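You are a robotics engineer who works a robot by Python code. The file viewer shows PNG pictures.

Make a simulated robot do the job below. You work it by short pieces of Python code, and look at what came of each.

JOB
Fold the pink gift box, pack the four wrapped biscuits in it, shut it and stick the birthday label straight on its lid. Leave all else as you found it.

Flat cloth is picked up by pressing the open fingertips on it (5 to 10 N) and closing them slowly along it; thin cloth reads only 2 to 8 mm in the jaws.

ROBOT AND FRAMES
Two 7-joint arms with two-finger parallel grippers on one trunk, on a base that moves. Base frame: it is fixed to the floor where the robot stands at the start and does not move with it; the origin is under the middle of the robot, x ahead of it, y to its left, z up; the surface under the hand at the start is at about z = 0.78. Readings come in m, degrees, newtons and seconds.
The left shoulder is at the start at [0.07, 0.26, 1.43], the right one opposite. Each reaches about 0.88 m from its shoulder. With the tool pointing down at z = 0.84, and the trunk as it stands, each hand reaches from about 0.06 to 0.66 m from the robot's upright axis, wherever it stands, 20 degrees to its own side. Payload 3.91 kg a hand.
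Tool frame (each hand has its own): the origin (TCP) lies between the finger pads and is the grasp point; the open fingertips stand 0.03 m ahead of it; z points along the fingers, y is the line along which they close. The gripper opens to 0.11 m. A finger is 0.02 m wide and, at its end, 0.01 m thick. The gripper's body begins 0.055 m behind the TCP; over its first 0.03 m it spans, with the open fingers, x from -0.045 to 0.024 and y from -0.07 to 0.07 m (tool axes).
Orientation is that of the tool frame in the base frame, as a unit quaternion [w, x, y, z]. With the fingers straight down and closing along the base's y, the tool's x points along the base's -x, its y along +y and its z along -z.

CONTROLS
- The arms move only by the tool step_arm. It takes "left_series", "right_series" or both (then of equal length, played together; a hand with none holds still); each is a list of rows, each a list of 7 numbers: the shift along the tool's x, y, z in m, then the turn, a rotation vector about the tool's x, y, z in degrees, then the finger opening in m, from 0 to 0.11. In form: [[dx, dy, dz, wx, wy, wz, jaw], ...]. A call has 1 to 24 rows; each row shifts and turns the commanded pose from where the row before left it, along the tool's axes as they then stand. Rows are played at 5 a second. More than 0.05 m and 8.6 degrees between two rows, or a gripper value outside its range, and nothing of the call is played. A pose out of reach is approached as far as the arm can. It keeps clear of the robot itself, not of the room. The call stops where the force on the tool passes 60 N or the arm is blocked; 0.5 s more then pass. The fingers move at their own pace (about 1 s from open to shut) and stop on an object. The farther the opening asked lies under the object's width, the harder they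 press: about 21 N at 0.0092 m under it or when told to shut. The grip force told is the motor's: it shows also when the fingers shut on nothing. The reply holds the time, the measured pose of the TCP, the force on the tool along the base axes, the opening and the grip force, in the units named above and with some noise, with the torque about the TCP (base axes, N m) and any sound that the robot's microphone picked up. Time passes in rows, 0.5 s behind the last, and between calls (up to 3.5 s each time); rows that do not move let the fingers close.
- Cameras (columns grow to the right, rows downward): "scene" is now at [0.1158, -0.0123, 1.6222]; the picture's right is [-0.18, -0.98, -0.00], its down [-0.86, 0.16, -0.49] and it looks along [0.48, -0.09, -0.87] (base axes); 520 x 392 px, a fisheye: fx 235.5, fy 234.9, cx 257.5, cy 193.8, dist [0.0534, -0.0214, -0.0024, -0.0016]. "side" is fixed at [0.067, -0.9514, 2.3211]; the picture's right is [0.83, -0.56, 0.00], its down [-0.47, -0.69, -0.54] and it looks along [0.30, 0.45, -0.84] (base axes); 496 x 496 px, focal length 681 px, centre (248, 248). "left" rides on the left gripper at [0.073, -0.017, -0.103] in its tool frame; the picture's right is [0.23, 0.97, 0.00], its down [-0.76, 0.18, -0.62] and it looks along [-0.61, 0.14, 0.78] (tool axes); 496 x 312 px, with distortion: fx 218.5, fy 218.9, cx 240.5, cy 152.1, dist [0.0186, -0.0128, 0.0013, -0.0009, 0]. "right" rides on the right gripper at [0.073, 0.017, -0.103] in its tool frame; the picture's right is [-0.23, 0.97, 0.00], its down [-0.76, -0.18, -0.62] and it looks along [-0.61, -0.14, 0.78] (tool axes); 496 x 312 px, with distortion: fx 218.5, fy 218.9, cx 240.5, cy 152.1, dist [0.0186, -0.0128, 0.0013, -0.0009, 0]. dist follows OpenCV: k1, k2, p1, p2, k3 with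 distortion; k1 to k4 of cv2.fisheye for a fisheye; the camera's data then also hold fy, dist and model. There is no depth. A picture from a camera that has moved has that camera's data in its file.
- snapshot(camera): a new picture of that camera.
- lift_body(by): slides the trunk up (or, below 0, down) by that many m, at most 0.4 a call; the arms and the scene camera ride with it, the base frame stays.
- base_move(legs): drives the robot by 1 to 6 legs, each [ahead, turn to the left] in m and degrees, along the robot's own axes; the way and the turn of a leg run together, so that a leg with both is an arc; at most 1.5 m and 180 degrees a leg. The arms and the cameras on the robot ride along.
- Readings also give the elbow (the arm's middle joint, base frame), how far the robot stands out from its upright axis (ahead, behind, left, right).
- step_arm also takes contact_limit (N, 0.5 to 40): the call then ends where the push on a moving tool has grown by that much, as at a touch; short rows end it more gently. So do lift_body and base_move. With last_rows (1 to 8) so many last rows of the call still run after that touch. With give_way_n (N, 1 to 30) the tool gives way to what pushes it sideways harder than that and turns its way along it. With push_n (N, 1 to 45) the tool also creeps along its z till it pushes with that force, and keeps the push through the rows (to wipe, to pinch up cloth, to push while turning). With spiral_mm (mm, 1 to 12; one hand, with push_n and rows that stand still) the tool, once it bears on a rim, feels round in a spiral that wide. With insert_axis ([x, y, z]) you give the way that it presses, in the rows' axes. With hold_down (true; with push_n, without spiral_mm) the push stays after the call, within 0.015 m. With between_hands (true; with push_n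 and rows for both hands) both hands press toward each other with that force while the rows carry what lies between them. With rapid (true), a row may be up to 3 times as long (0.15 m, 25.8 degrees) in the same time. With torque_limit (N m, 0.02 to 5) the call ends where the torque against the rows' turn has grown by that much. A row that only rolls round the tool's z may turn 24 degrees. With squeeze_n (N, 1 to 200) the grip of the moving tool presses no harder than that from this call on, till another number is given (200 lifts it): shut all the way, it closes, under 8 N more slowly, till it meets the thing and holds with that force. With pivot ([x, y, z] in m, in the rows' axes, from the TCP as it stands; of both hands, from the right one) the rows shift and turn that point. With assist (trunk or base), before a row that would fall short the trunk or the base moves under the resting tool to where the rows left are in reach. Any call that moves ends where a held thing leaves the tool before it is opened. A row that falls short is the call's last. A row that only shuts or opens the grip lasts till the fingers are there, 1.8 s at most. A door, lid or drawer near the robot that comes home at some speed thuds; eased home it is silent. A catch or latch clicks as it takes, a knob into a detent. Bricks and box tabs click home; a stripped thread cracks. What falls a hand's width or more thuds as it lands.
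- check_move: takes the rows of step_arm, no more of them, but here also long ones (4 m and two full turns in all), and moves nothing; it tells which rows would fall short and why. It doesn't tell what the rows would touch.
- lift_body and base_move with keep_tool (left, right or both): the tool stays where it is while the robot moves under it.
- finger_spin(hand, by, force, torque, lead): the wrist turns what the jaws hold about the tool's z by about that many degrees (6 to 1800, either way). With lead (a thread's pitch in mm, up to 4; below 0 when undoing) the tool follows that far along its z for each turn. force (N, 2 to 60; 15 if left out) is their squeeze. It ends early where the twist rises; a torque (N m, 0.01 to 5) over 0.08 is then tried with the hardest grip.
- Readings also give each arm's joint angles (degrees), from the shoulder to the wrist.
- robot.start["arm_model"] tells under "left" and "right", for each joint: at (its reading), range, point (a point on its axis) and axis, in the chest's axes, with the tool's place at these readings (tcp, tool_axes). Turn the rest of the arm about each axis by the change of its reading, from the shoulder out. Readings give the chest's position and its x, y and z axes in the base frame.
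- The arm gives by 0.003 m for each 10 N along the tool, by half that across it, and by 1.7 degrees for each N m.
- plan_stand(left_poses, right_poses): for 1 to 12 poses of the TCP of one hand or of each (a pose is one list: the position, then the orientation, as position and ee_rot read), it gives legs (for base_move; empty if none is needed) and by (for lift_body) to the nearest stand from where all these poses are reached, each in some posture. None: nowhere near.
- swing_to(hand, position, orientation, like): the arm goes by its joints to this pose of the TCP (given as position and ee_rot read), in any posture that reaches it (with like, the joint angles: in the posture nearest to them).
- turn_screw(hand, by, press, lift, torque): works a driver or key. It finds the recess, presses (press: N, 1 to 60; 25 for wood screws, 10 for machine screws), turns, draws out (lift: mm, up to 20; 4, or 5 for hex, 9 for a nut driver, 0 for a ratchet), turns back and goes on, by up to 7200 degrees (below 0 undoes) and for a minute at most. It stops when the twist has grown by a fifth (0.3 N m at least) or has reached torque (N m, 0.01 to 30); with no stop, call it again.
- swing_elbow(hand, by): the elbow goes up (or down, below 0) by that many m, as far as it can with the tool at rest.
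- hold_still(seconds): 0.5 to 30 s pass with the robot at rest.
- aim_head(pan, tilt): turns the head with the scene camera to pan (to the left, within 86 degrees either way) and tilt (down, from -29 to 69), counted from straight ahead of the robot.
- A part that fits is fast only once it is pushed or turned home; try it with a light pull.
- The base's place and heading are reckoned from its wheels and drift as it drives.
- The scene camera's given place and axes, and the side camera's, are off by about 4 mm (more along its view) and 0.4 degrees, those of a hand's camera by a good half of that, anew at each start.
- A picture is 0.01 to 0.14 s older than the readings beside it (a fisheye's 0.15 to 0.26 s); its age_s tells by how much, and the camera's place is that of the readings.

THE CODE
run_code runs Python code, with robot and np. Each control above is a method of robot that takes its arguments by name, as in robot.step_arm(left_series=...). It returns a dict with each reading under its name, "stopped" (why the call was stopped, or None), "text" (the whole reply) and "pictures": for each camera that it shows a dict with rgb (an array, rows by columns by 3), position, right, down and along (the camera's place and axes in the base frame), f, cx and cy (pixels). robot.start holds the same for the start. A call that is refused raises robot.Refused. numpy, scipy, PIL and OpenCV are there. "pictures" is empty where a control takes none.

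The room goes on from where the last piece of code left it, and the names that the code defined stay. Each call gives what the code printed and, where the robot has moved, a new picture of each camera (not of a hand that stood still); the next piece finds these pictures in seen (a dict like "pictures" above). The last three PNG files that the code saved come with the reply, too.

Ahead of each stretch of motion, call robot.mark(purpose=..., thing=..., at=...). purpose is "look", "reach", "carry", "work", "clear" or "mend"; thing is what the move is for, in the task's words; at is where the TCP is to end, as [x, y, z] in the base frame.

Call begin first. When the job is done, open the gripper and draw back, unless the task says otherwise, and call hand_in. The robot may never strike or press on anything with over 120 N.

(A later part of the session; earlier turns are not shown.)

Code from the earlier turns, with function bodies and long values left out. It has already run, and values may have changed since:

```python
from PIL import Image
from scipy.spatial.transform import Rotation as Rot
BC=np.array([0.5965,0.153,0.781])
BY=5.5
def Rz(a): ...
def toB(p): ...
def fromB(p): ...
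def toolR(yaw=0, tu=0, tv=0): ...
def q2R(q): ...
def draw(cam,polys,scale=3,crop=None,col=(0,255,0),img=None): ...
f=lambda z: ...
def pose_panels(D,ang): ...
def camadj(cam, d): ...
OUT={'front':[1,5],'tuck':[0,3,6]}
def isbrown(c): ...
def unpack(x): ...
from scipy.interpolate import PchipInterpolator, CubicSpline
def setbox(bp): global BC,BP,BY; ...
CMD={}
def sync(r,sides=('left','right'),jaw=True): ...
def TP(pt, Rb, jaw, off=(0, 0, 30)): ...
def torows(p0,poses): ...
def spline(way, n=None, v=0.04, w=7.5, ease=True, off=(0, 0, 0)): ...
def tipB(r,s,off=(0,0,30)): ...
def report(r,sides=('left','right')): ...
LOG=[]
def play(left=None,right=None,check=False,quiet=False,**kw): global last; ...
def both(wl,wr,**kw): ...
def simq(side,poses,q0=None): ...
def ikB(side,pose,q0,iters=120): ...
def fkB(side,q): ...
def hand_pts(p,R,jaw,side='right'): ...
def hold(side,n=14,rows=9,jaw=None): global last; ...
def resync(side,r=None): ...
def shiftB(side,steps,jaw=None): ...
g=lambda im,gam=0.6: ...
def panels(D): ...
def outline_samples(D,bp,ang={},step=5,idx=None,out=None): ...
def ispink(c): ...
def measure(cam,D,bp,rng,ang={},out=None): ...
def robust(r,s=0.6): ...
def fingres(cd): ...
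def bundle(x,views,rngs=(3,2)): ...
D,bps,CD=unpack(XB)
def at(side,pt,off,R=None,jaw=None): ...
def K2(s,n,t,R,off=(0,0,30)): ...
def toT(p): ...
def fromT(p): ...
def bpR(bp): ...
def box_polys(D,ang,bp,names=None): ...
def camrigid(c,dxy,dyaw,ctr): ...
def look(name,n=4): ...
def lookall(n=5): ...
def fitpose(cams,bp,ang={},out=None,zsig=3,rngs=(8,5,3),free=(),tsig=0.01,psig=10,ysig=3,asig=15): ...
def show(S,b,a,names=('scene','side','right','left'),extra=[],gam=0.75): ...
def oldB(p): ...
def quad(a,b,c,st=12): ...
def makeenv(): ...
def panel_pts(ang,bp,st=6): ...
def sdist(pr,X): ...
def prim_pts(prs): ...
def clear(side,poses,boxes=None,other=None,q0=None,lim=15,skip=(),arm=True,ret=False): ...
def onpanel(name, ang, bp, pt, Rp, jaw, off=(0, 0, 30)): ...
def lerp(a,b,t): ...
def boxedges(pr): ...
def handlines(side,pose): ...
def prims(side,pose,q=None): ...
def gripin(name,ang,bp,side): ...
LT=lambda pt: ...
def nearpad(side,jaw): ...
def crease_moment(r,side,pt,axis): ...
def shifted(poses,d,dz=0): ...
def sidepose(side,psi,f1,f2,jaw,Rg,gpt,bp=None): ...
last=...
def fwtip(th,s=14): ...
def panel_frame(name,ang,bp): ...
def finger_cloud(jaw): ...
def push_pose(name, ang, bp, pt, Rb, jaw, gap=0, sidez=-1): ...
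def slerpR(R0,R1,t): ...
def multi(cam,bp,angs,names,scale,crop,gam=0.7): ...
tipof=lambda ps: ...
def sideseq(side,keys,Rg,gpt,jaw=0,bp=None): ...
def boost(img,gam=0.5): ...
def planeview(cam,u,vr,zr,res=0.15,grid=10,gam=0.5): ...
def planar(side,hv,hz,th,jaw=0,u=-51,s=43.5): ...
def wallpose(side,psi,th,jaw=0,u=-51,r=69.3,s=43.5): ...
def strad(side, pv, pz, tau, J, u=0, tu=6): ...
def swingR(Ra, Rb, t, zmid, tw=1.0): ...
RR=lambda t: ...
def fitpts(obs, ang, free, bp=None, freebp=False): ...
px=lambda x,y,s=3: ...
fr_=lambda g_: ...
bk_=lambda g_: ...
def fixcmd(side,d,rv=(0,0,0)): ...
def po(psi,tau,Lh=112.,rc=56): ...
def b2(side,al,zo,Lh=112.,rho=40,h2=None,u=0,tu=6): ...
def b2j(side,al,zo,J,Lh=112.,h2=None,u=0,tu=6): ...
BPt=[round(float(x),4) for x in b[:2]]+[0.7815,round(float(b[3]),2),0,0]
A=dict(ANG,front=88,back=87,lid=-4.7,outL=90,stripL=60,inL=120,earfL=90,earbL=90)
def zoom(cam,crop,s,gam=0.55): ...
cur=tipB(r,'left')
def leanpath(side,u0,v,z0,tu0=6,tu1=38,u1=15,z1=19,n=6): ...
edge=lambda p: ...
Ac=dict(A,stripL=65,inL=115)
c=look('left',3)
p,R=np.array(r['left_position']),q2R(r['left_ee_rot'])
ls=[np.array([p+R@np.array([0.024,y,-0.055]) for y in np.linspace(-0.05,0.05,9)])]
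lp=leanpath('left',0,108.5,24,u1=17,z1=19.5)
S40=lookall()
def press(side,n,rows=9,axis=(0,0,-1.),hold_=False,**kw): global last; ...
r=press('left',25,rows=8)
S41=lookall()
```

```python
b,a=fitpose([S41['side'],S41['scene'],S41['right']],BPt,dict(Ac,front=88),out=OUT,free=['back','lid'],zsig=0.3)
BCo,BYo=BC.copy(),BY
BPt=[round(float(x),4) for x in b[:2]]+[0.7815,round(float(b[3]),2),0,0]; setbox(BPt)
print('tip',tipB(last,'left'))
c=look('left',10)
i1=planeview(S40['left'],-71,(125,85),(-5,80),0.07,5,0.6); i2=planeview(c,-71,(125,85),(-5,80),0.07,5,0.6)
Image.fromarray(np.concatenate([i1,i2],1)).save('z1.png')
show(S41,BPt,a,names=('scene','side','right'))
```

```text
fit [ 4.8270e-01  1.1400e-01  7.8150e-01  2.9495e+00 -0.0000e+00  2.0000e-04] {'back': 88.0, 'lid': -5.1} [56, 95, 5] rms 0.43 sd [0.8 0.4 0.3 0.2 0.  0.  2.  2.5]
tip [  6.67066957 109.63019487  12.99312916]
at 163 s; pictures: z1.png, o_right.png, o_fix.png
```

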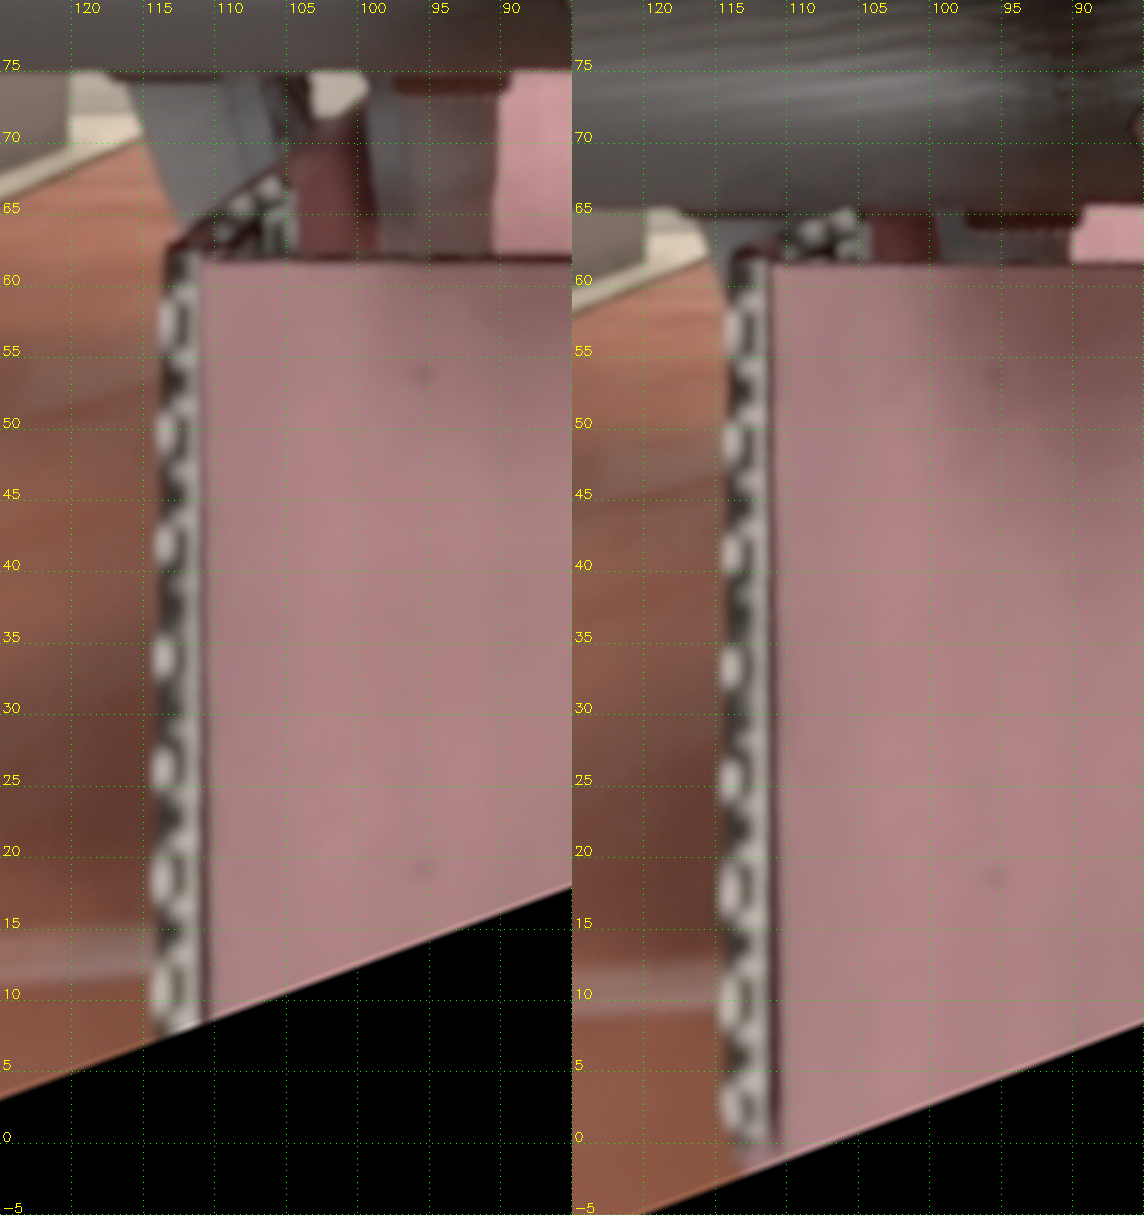

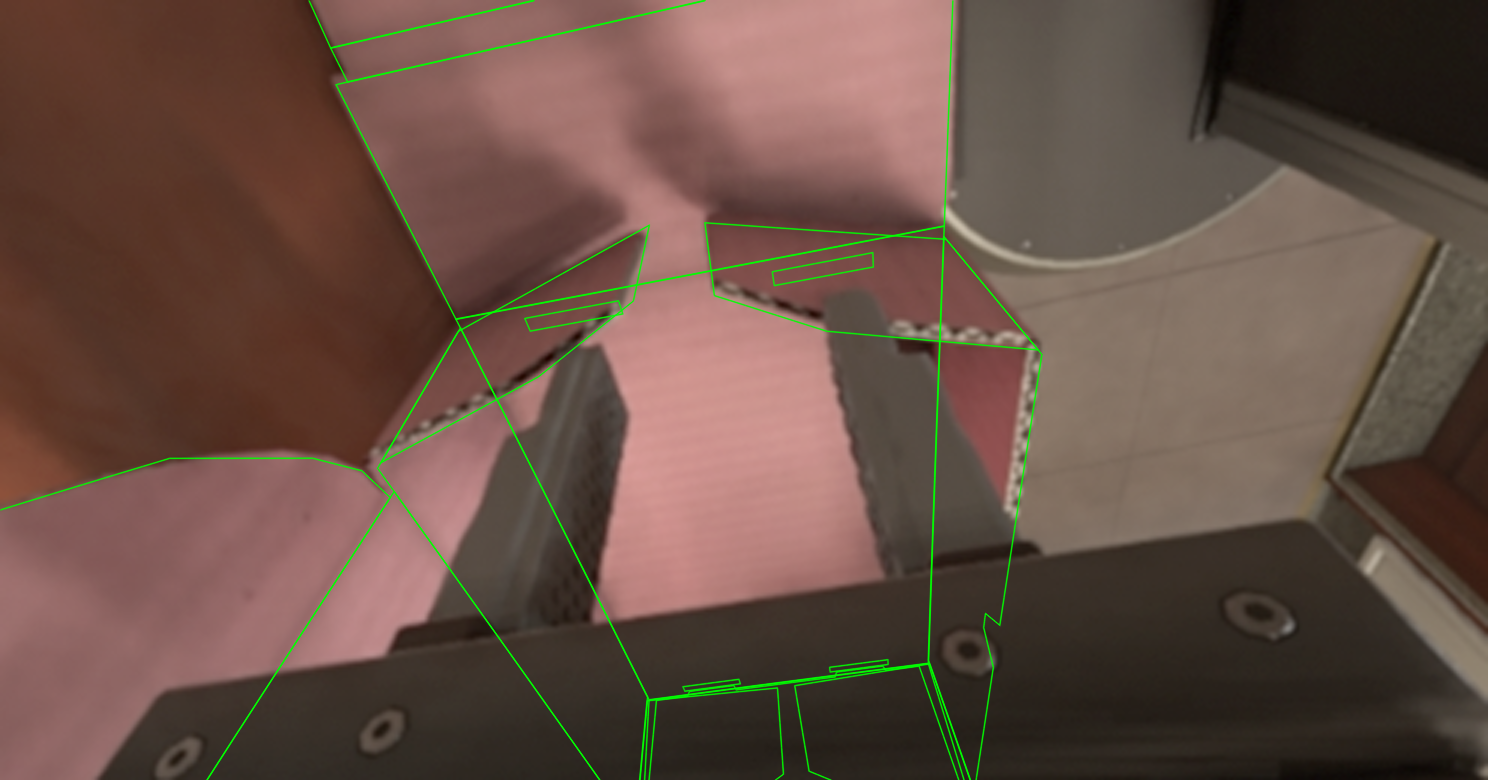

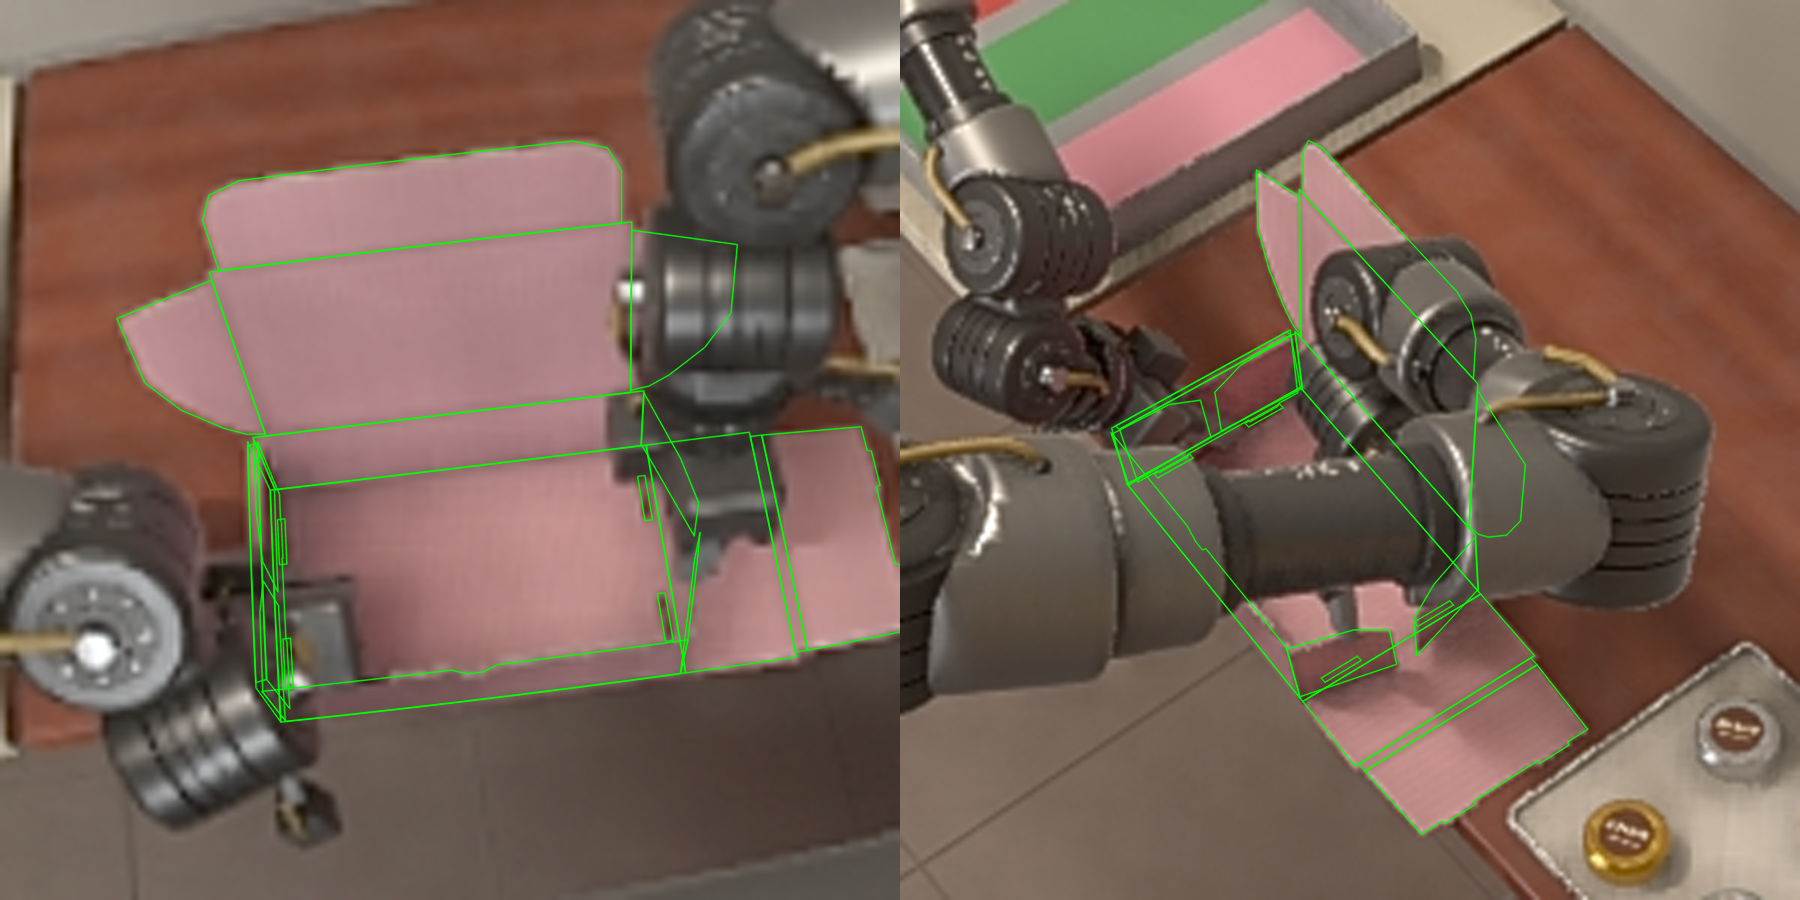

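```python
r=press('left',38,rows=4)
c2=look('left',10)
i3=planeview(c2,-71,(125,85),(-5,80),0.07,5,0.6)
Image.fromarray(np.concatenate([i2,i3],1)).save('z1.png')
```

```text
t 164.3 stopped: None
  left tip [  5.7 109.6   9.7] err [-1.4 -0.6  5.3] [-0.1  1.7 -0.2] F [-4.9 -1.3 33. ] T [0.05 1.27 0.14] gap 0.01 6.4 q [  58   17 -117  104  -45  -74  159]
  right tip [  -8.7 -119.8   60.8] err [-1.6 -2.5  2.9] [-0.3  0.1  0.3] F [ 1.6 -0.7  3.9] T [ 0.    0.07 -0.01] gap 0.0455 0.1 q [  70   20 -106  103  -69  -22   82]
  > left joints allow a turn about the tool's z of: [360.0, -190.0]
  > heard: click, click
at 164 s; pictures: scene, left, side, z1.png
```

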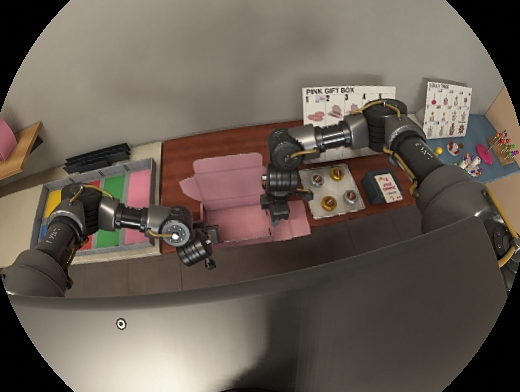

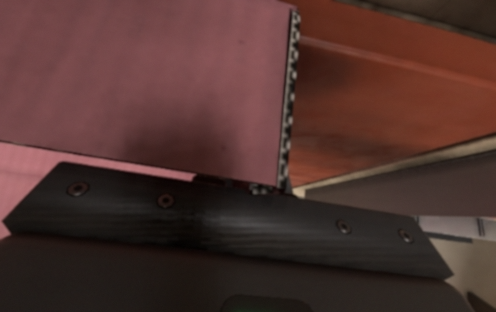

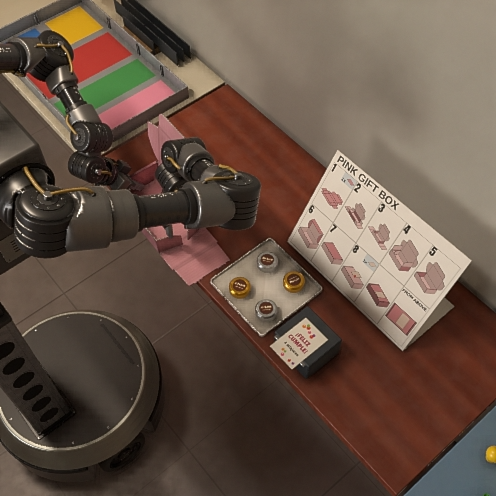

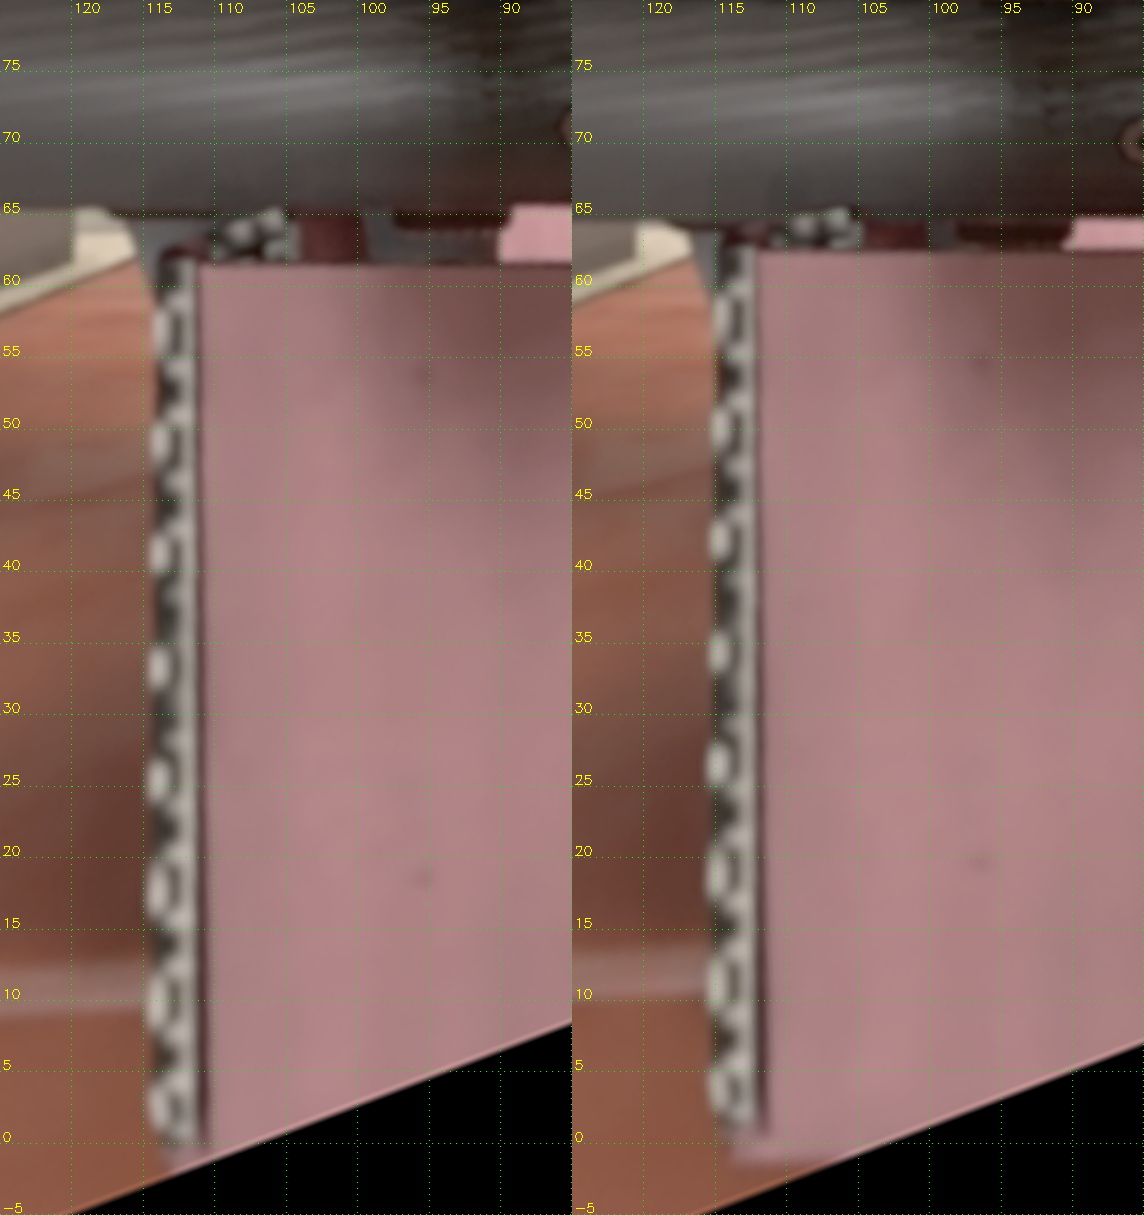

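```python
D['Hs']=61.5; D['Hi']=59.5; D['Ts']=7
ANG=dict(front=88,back=88,lid=-5,outL=90,stripL=85,inL=95,earfL=90,earbL=90,earfR=74,earbR=72)
print('overhang',[np.round(toT(fromB(np.array([-67,v,0])/1000))[0],1) for v in (113,-113,-226)])
Rl0=Rz(BY).T@CMD['left'][1]; Rr0=Rz(BY).T@CMD['right'][1]; tl0=tipof(CMD['left']); tr0=tipof(CMD['right']); print(tl0,tr0)
HL=toolR(-15,10,-10)
RGR=toolR(-90,90)
Rmid=Rot.from_rotvec(np.array([1,0,-1])/np.sqrt(2)*np.pi/2).as_matrix()@toolR(90)
if Rmid[1,2]<0: Rmid=Rot.from_rotvec(-np.array([1,0,-1])/np.sqrt(2)*np.pi/2).as_matrix()@toolR(90)
print(Rmid.round(2))
RR=lambda t: slerpR(Rr0,Rmid,2*t) if t<0.5 else slerpR(Rmid,RGR,2*t-1)
w1=[CMD['right'],TP(tr0+[0,-3,20],RR(0.03),45),TP((-12,-145,100),RR(0.2),36),TP((-35,-180,100),RR(0.45),28),TP((-55,-205,85),RR(0.62),24)]
w2=[w1[-1],TP((-78,-222,55),RR(0.8),24),TP((-92,-226,14),RR(0.96),24),TP((-84,-226,1.5),RGR,24)]
pr_=[CMD['right']]+spline(w1,n=15,off=(0,0,30),ease=(1,0))+spline(w2,n=11,off=(0,0,30),ease=(0,1))
wl=[TP(tl0+[0,0,12],Rl0,26),TP((2,109.5,45),slerpR(Rl0,HL,0.1),28),TP((0,104,88),slerpR(Rl0,HL,0.35),20),TP((6,60,85),slerpR(Rl0,HL,0.75),0),TP((10,38,30),HL,0),TP((10,35,8),HL,0)]
pl_=[TP(tl0+[0,0,6],Rl0,26),wl[0]]+spline(wl,n=11,off=(0,0,30),ease=(0,1))
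pl_=pl_+[pl_[-1]]*(len(pr_)-len(pl_))
bx=panel_pts(ANG,BPt)
clear('left',pl_,boxes=bx,other=pr_,lim=20); qs=clear('right',pr_,boxes=bx,other=pl_,lim=25)
for s,p in (('left',pl_),('right',pr_)):
    rows=np.array(torows(CMD[s],p)); print(np.linalg.norm(rows[:,:3],axis=1).round(3),np.linalg.norm(rows[:,3:6],axis=1).round(1))
ck=play(left=pl_,right=pr_,check=True)
```

```text
overhang [np.float64(-9.8), np.float64(-23.0), np.float64(-29.6)]
[  7.78009677 110.27544776  -1.62032261] [  -6.99430688 -117.23396699   57.9       ]
[[-0.71 -0.5   0.5 ]
 [ 0.    0.71  0.71]
 [-0.71  0.5  -0.5 ]]
left 27 rows; near: body/stripL -5@0, body/outL -4@0, body/inL -4@0, body/earfL -2@0, f-/base -1@0, f+/table -0@0, f-/table 0@0, body/front 4@0, f+/base 5@12, f-/inL 8@0, F-/inL 8@1, F+/outL 8@0, f+/outL 8@3, F+/stripL 9@0, F-/stripL 9@1, f+/stripL 9@3, f-/stripL 10@2, F+/earfL 11@0, f+/earfL 12@1, f+/earbL 12@0, F+/earbL 12@0, f-/earbL 14@1, F-/earbL 14@0, f-/earfL 14@0, F-/earfL 14@0, F-/base 14@0, F-/table 14@0, F+/table 15@0, f-/outL 17@0, F-/outL 17@0, F+/base 17@0, F+/inL 17@0, f+/inL 17@3, F-/front 18@0
   q end [  3  -8 -20  96 -18 -89  21] min margin 12 max err 0.0000
right 27 rows; near: f+/earfR -3@0, f-/earbR 1@0, F-/earbR 18@0, F+/earfR 19@0, f-/inR 20@26, f+/inR 21@26
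   q end [-26  10 -36  77  50  34 113] min margin 17 max err 0.0000
[0.006 0.006 0.023 0.025 0.027 0.008 0.015 0.018 0.013 0.025 0.027 0.016
 0.007 0.    0.    0.    0.    0.    0.    0.    0.    0.    0.    0.
 0.    0.    0.   ] [0.  0.  1.8 2.8 4.3 4.4 4.5 4.3 3.9 4.  2.  0.  0.  0.  0.  0.  0.  0.
 0.  0.  0.  0.  0.  0.  0.  0.  0. ]
[0.    0.015 0.013 0.012 0.011 0.01  0.009 0.009 0.01  0.01  0.01  0.01
 0.01  0.011 0.012 0.012 0.01  0.01  0.01  0.01  0.01  0.011 0.012 0.012
 0.011 0.01  0.005] [0.  3.5 6.6 7.8 7.8 7.8 7.8 7.8 7.8 7.8 7.8 7.8 7.8 7.8 7.8 7.8 6.8 6.8
 6.8 6.8 6.8 6.8 6.8 6.8 6.8 4.8 2.1]
27 rows: every row is in reach
at 164 s; pictures: scene, side
```

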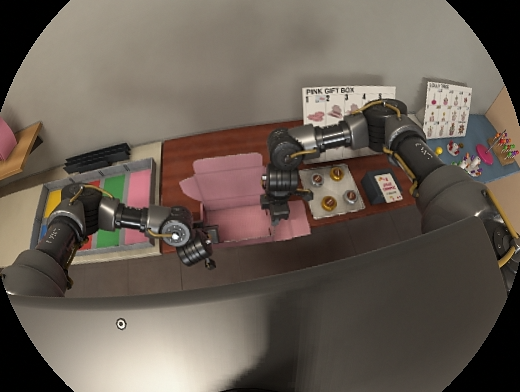

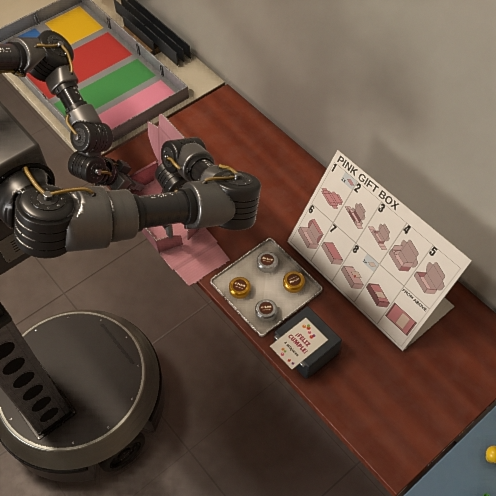

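```python
w1=[CMD['right'],TP(tr0+[0,-3,20],RR(0.03),45),TP((-12,-145,100),RR(0.2),36),TP((-35,-180,100),RR(0.45),28),TP((-55,-205,85),RR(0.62),24),TP((-78,-222,55),RR(0.8),24),TP((-92,-226,14),RR(0.96),24),TP((-84,-226,1.5),RGR,24)]
# orientation by arc length, position by waypoints
tt=np.r_[0.012,np.linspace(0.045,0.955,21),0.987,1.0]
ts=[0,0.045,0.2,0.45,0.62,0.8,0.955,1.0]
fp=PchipInterpolator(ts,[tipof(p) for p in w1]); fj=PchipInterpolator(ts,[p[2]*1000 for p in w1])
pr_=[TP(fp(t),RR(t),45 if t<0.15 else (34 if t<0.3 else 24)) for t in tt]
pr_[0]=TP(tr0+[0,0,1],RR(0.0),45); pr_[1]=TP(tr0+[0,-1,13],RR(0.04),45)
pl_=pl_[:24]
rows=np.array(torows(CMD['right'],pr_)); print(np.linalg.norm(rows[:,:3],axis=1).round(3),np.linalg.norm(rows[:,3:6],axis=1).round(1))
qs=clear('right',pr_,boxes=bx,other=pl_,lim=25)
ck=play(left=pl_,right=pr_,check=True)
if 'every row' in ck['text'] and np.linalg.norm(rows[:,3:6],axis=1).max()<8.59:
    robot.mark(purpose='reach',thing='pink gift box: left hand to hold the base, right hand to the right side flap',at=[float(a) for a in pr_[-1][0]])
    r=play(left=pl_,right=pr_,squeeze_n=21)
    S42=lookall()
    show(S42,BPt,dict(ANG,front=85,back=85),names=('scene','side','left','right'))
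```

```text
[0.001 0.012 0.02  0.013 0.012 0.01  0.01  0.01  0.01  0.01  0.01  0.011
 0.012 0.012 0.012 0.012 0.013 0.013 0.013 0.014 0.015 0.014 0.01  0.005] [0.  7.2 9.  8.1 8.1 8.1 8.1 8.1 8.1 8.1 8.1 8.1 8.2 8.2 8.2 8.2 8.2 8.2
 8.2 8.2 8.2 8.2 5.8 2.3]
right 24 rows; near: f+/earfR -2@0, f-/earbR 1@0, F-/earbR 19@0, f-/inR 20@23, F+/earfR 20@0, f+/inR 21@23
   q end [-25  10 -37  77  51  33 114] min margin 17 max err 0.0000
24 rows: every row is in reach
at 164 s; pictures: scene, side
```

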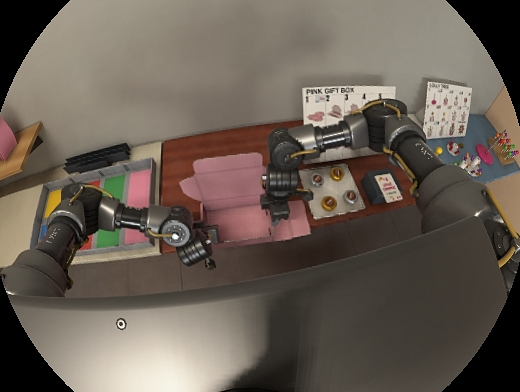

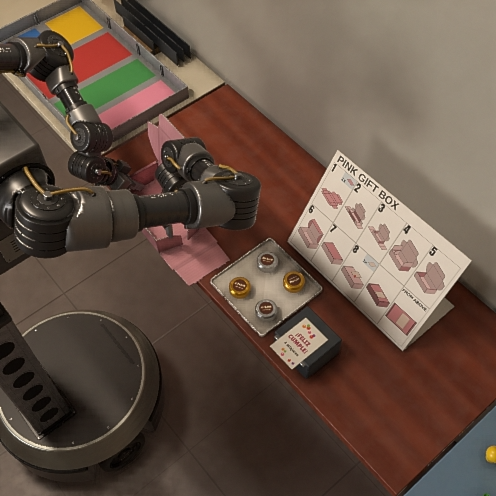

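```python
tt=np.r_[0,0.03,np.linspace(0.075,0.958,20),0.989,1.0]
pr_=[TP(fp(t),RR(t),45 if t<0.15 else (34 if t<0.3 else 24)) for t in tt]
pr_[0]=TP(tr0+[0,0,1],RR(0.0),45); pr_[1]=TP(tr0+[0,-1,13],RR(0.03),45)
rows=np.array(torows(CMD['right'],pr_)); print(np.linalg.norm(rows[:,3:6],axis=1).max())
ck=play(left=pl_,right=pr_,check=True)
if 'every row' in ck['text'] and np.linalg.norm(rows[:,3:6],axis=1).max()<8.59:
    robot.mark(purpose='reach',thing='pink gift box: left hand to hold the base, right hand to the right side flap',at=[float(a) for a in pr_[-1][0]])
    r=play(left=pl_,right=pr_,squeeze_n=21)
    S42=lookall()
    show(S42,BPt,dict(ANG,front=85,back=85),names=('scene','side','left','right'))
```

```text
8.365263157894749
24 rows: every row is in reach
t 172.2 stopped: None
  left tip [ 9.3 33.3  8.4] err [-0.6 -1.8  0.4] [ 0.2  0.1 -0.2] F [0.1 1.1 0.1] T [-0.01  0.   -0.03] gap 0.0 14.4 q [  3  -7 -23  97  -9 -89  14]
  right tip [ -83.5 -227.5    3.5] err [ 0.5 -1.7  1.9] [-0.3 -0.1  0.4] F [-0.6  0.9 -0.3] T [-0.01 -0.01  0.01] gap 0.0236 0.1 q [-19  15 -55  73  69  25 123]
  > left joints allow a turn about the tool's z of: [250.0, -110.0]
  > right joints allow a turn about the tool's z of: [90.0, -300.0]
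at 172 s; pictures: scene, right, left, side, o_left.png, o_right.png, o_fix.png
```

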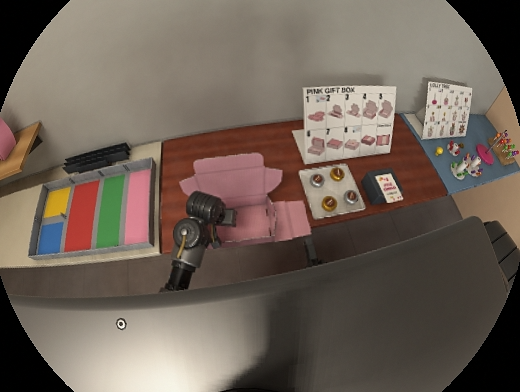

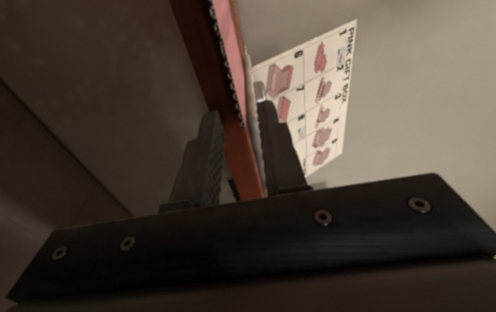

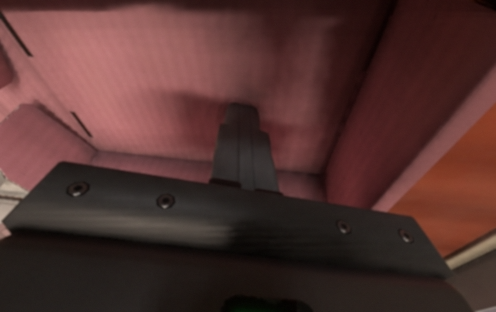

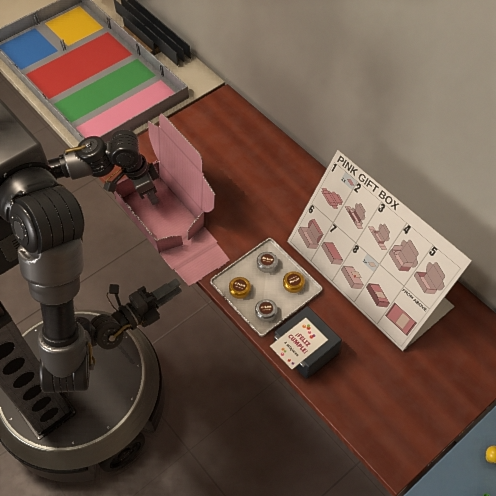

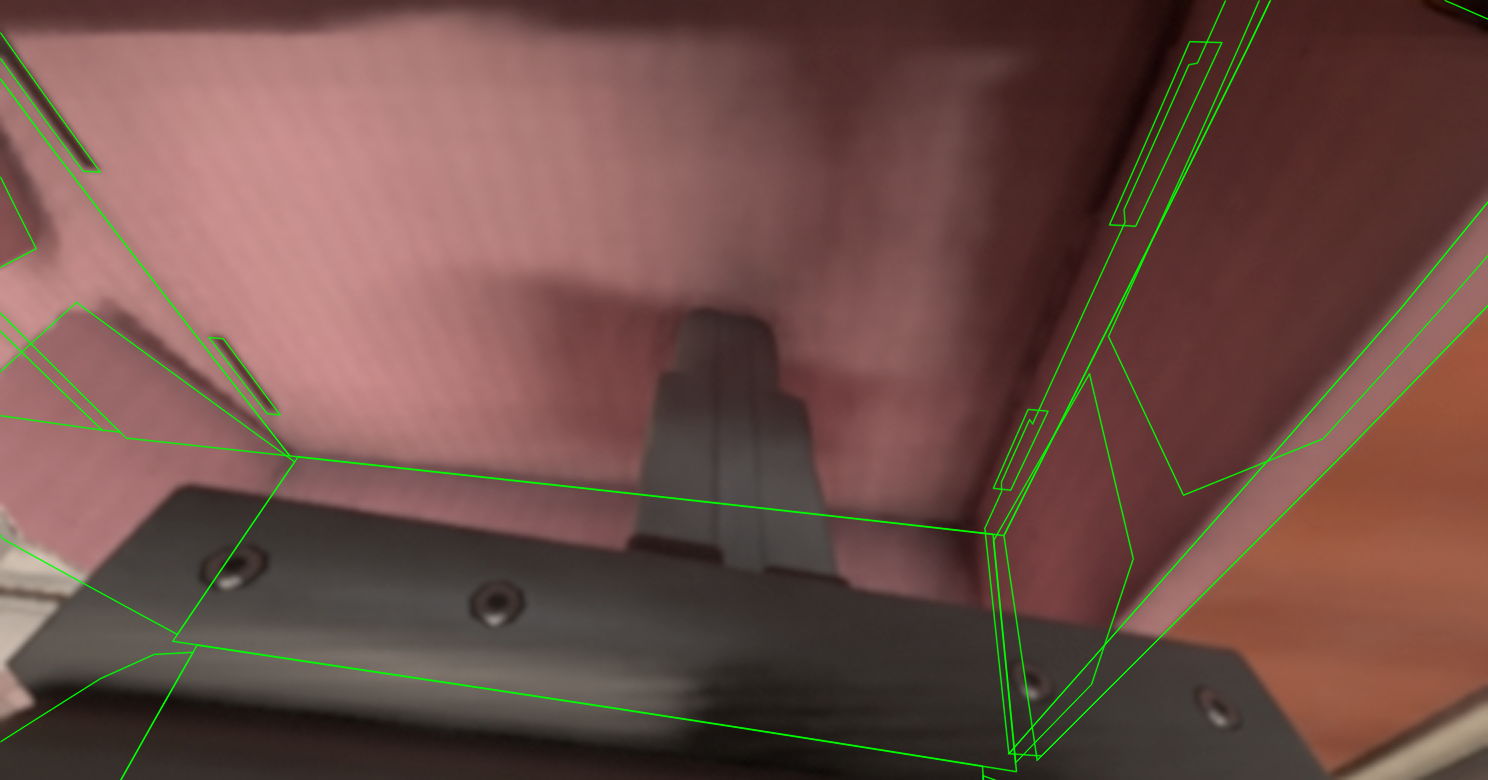

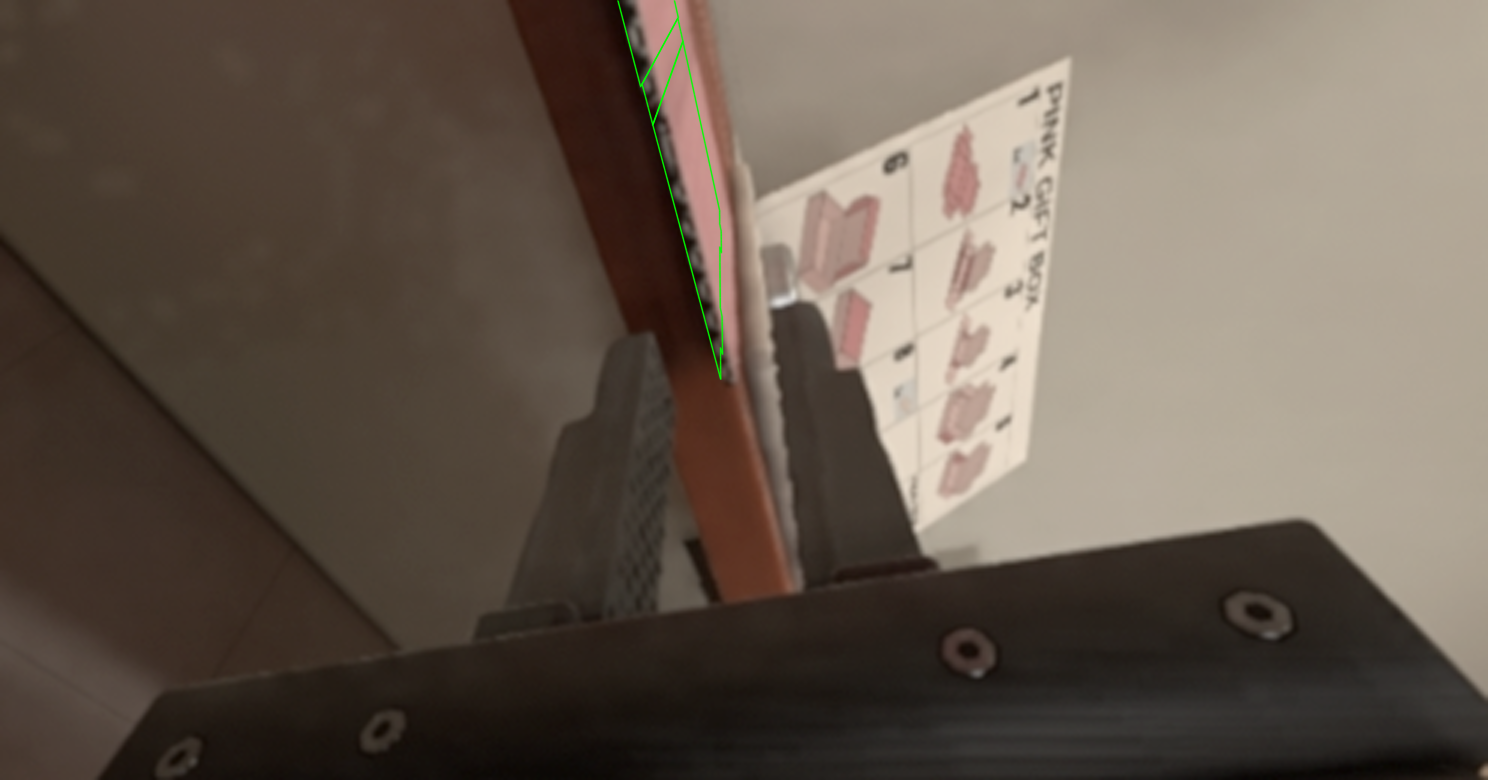

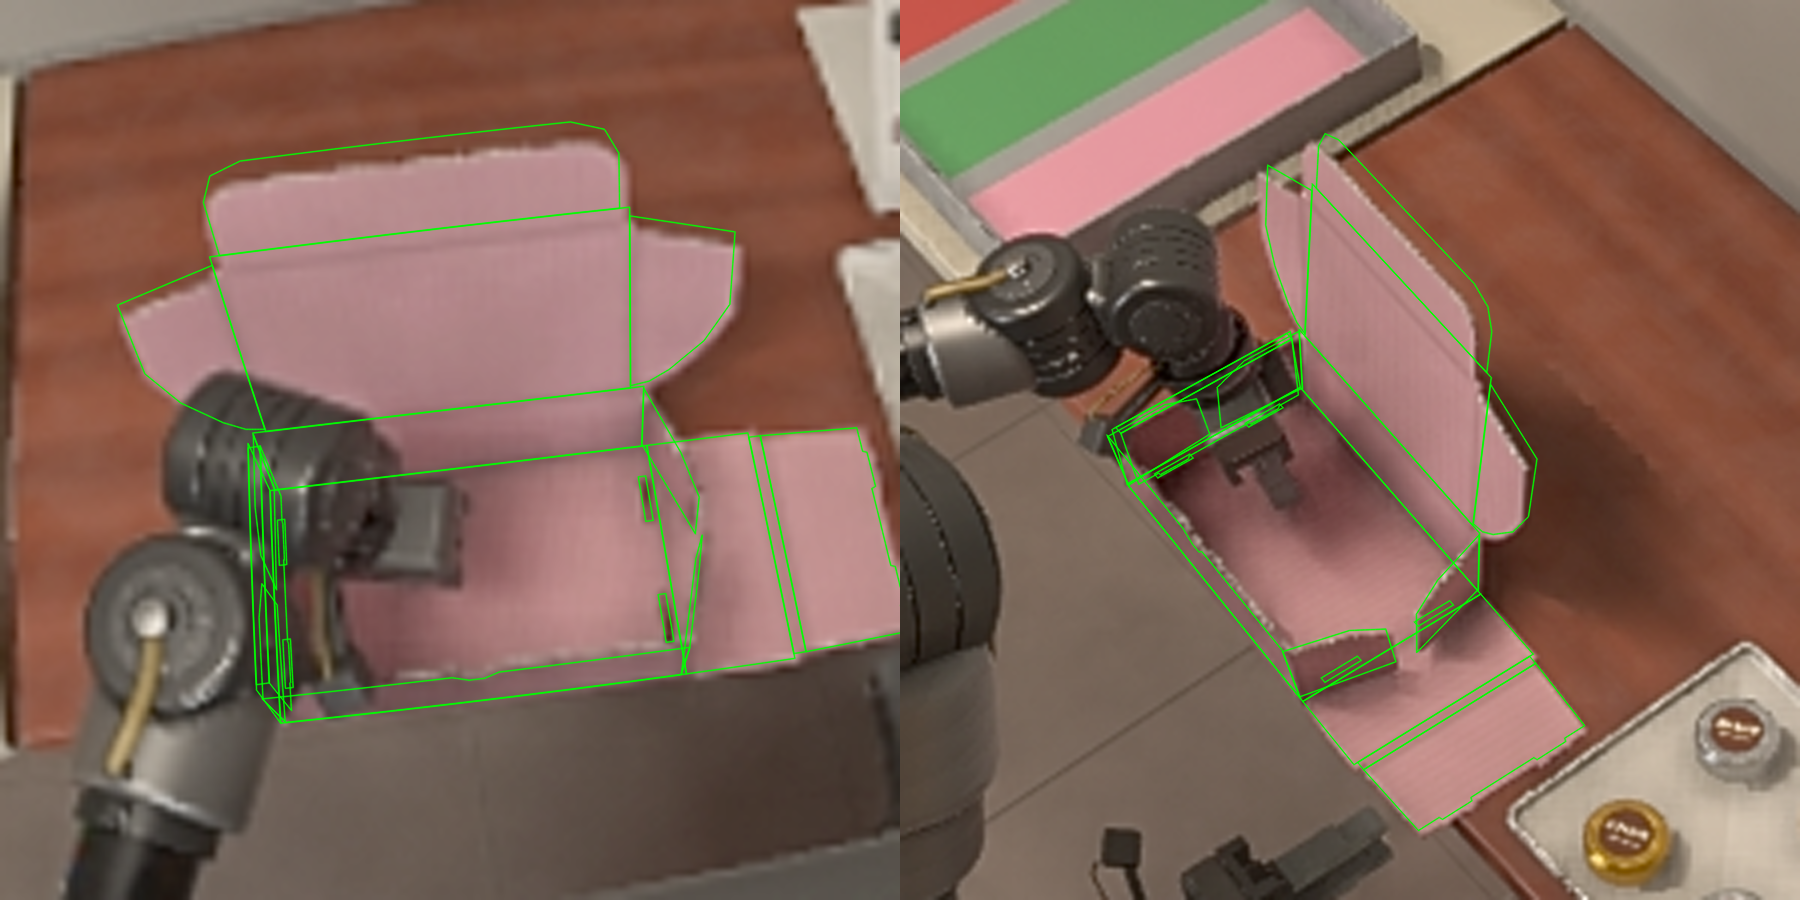

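```python
fixcmd('left',(-0.4,-1.5,0.3)); fixcmd('right',(0.4,-1.5,1.7),(-0.2,0,0.3))
ANG.update(front=88,back=87.5,lid=-4.5)
robot.mark(purpose='work',thing='pink gift box: hold the base down',at=[float(a) for a in CMD['left'][0]])
r=press('left',21,rows=6,hold_=True)
pg=planar('right',181,2.0,0,16,s=44.5)
print(tipof(pg))
ap=spline([CMD['right'],pg],n=4)
ap=ap+[(pg[0],pg[1],0.016),(pg[0],pg[1],0.0),(pg[0],pg[1],0.0)]
robot.mark(purpose='reach',thing='pink gift box: right side flap',at=[float(a) for a in pg[0]])
r=play(right=ap,squeeze_n=21)
S43=lookall()
show(S43,BPt,ANG,names=('scene','side','right'))
```

```text
t 173.6 stopped: None
  left tip [ 8.6 33.6  4.5] err [-1.1 -0.  -3.8] [ 0.4 -0.1 -0.1] F [-3.3  2.1 20.6] T [ 0.08  0.12 -0.01] gap 0.0 14.3 q [  3  -7 -24  96  -8 -88  14]
  right tip [ -86.5 -227.5    2.1] err [-2.9 -0.2 -1.2] [-0.1 -0.2  0.1] F [ 0.2 -0.1 -0.2] T [ 0.    0.01 -0.03] gap 0.0236 0.1 q [-19  15 -55  73  69  25 124]
  > left joints allow a turn about the tool's z of: [340.0, -70.0]
[ -51.  -225.5    2. ]
t 176.1 stopped: None
  left tip [ 8.7 33.6  4.5] err [-1.  -0.1  7.4] [ 0.4 -0.1 -0.1] F [-1.8  1.1 20.5] T [0.09 0.12 0.  ] gap 0.0 14.9 q [  3  -7 -24  96  -8 -88  14]
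  right tip [ -52.6 -224.9    2.4] err [-1.6  0.8  0.4] [-0.3  0.  -0.3] F [ 0.3  0.7 -0.1] T [0.   0.   0.03] gap 0.0019 20.6 q [-16  15 -53  72  66  22 122]
  > right joints allow a turn about the tool's z of: [90.0, -300.0]
at 176 s; pictures: scene, right, left, side, o_right.png, o_fix.png
```

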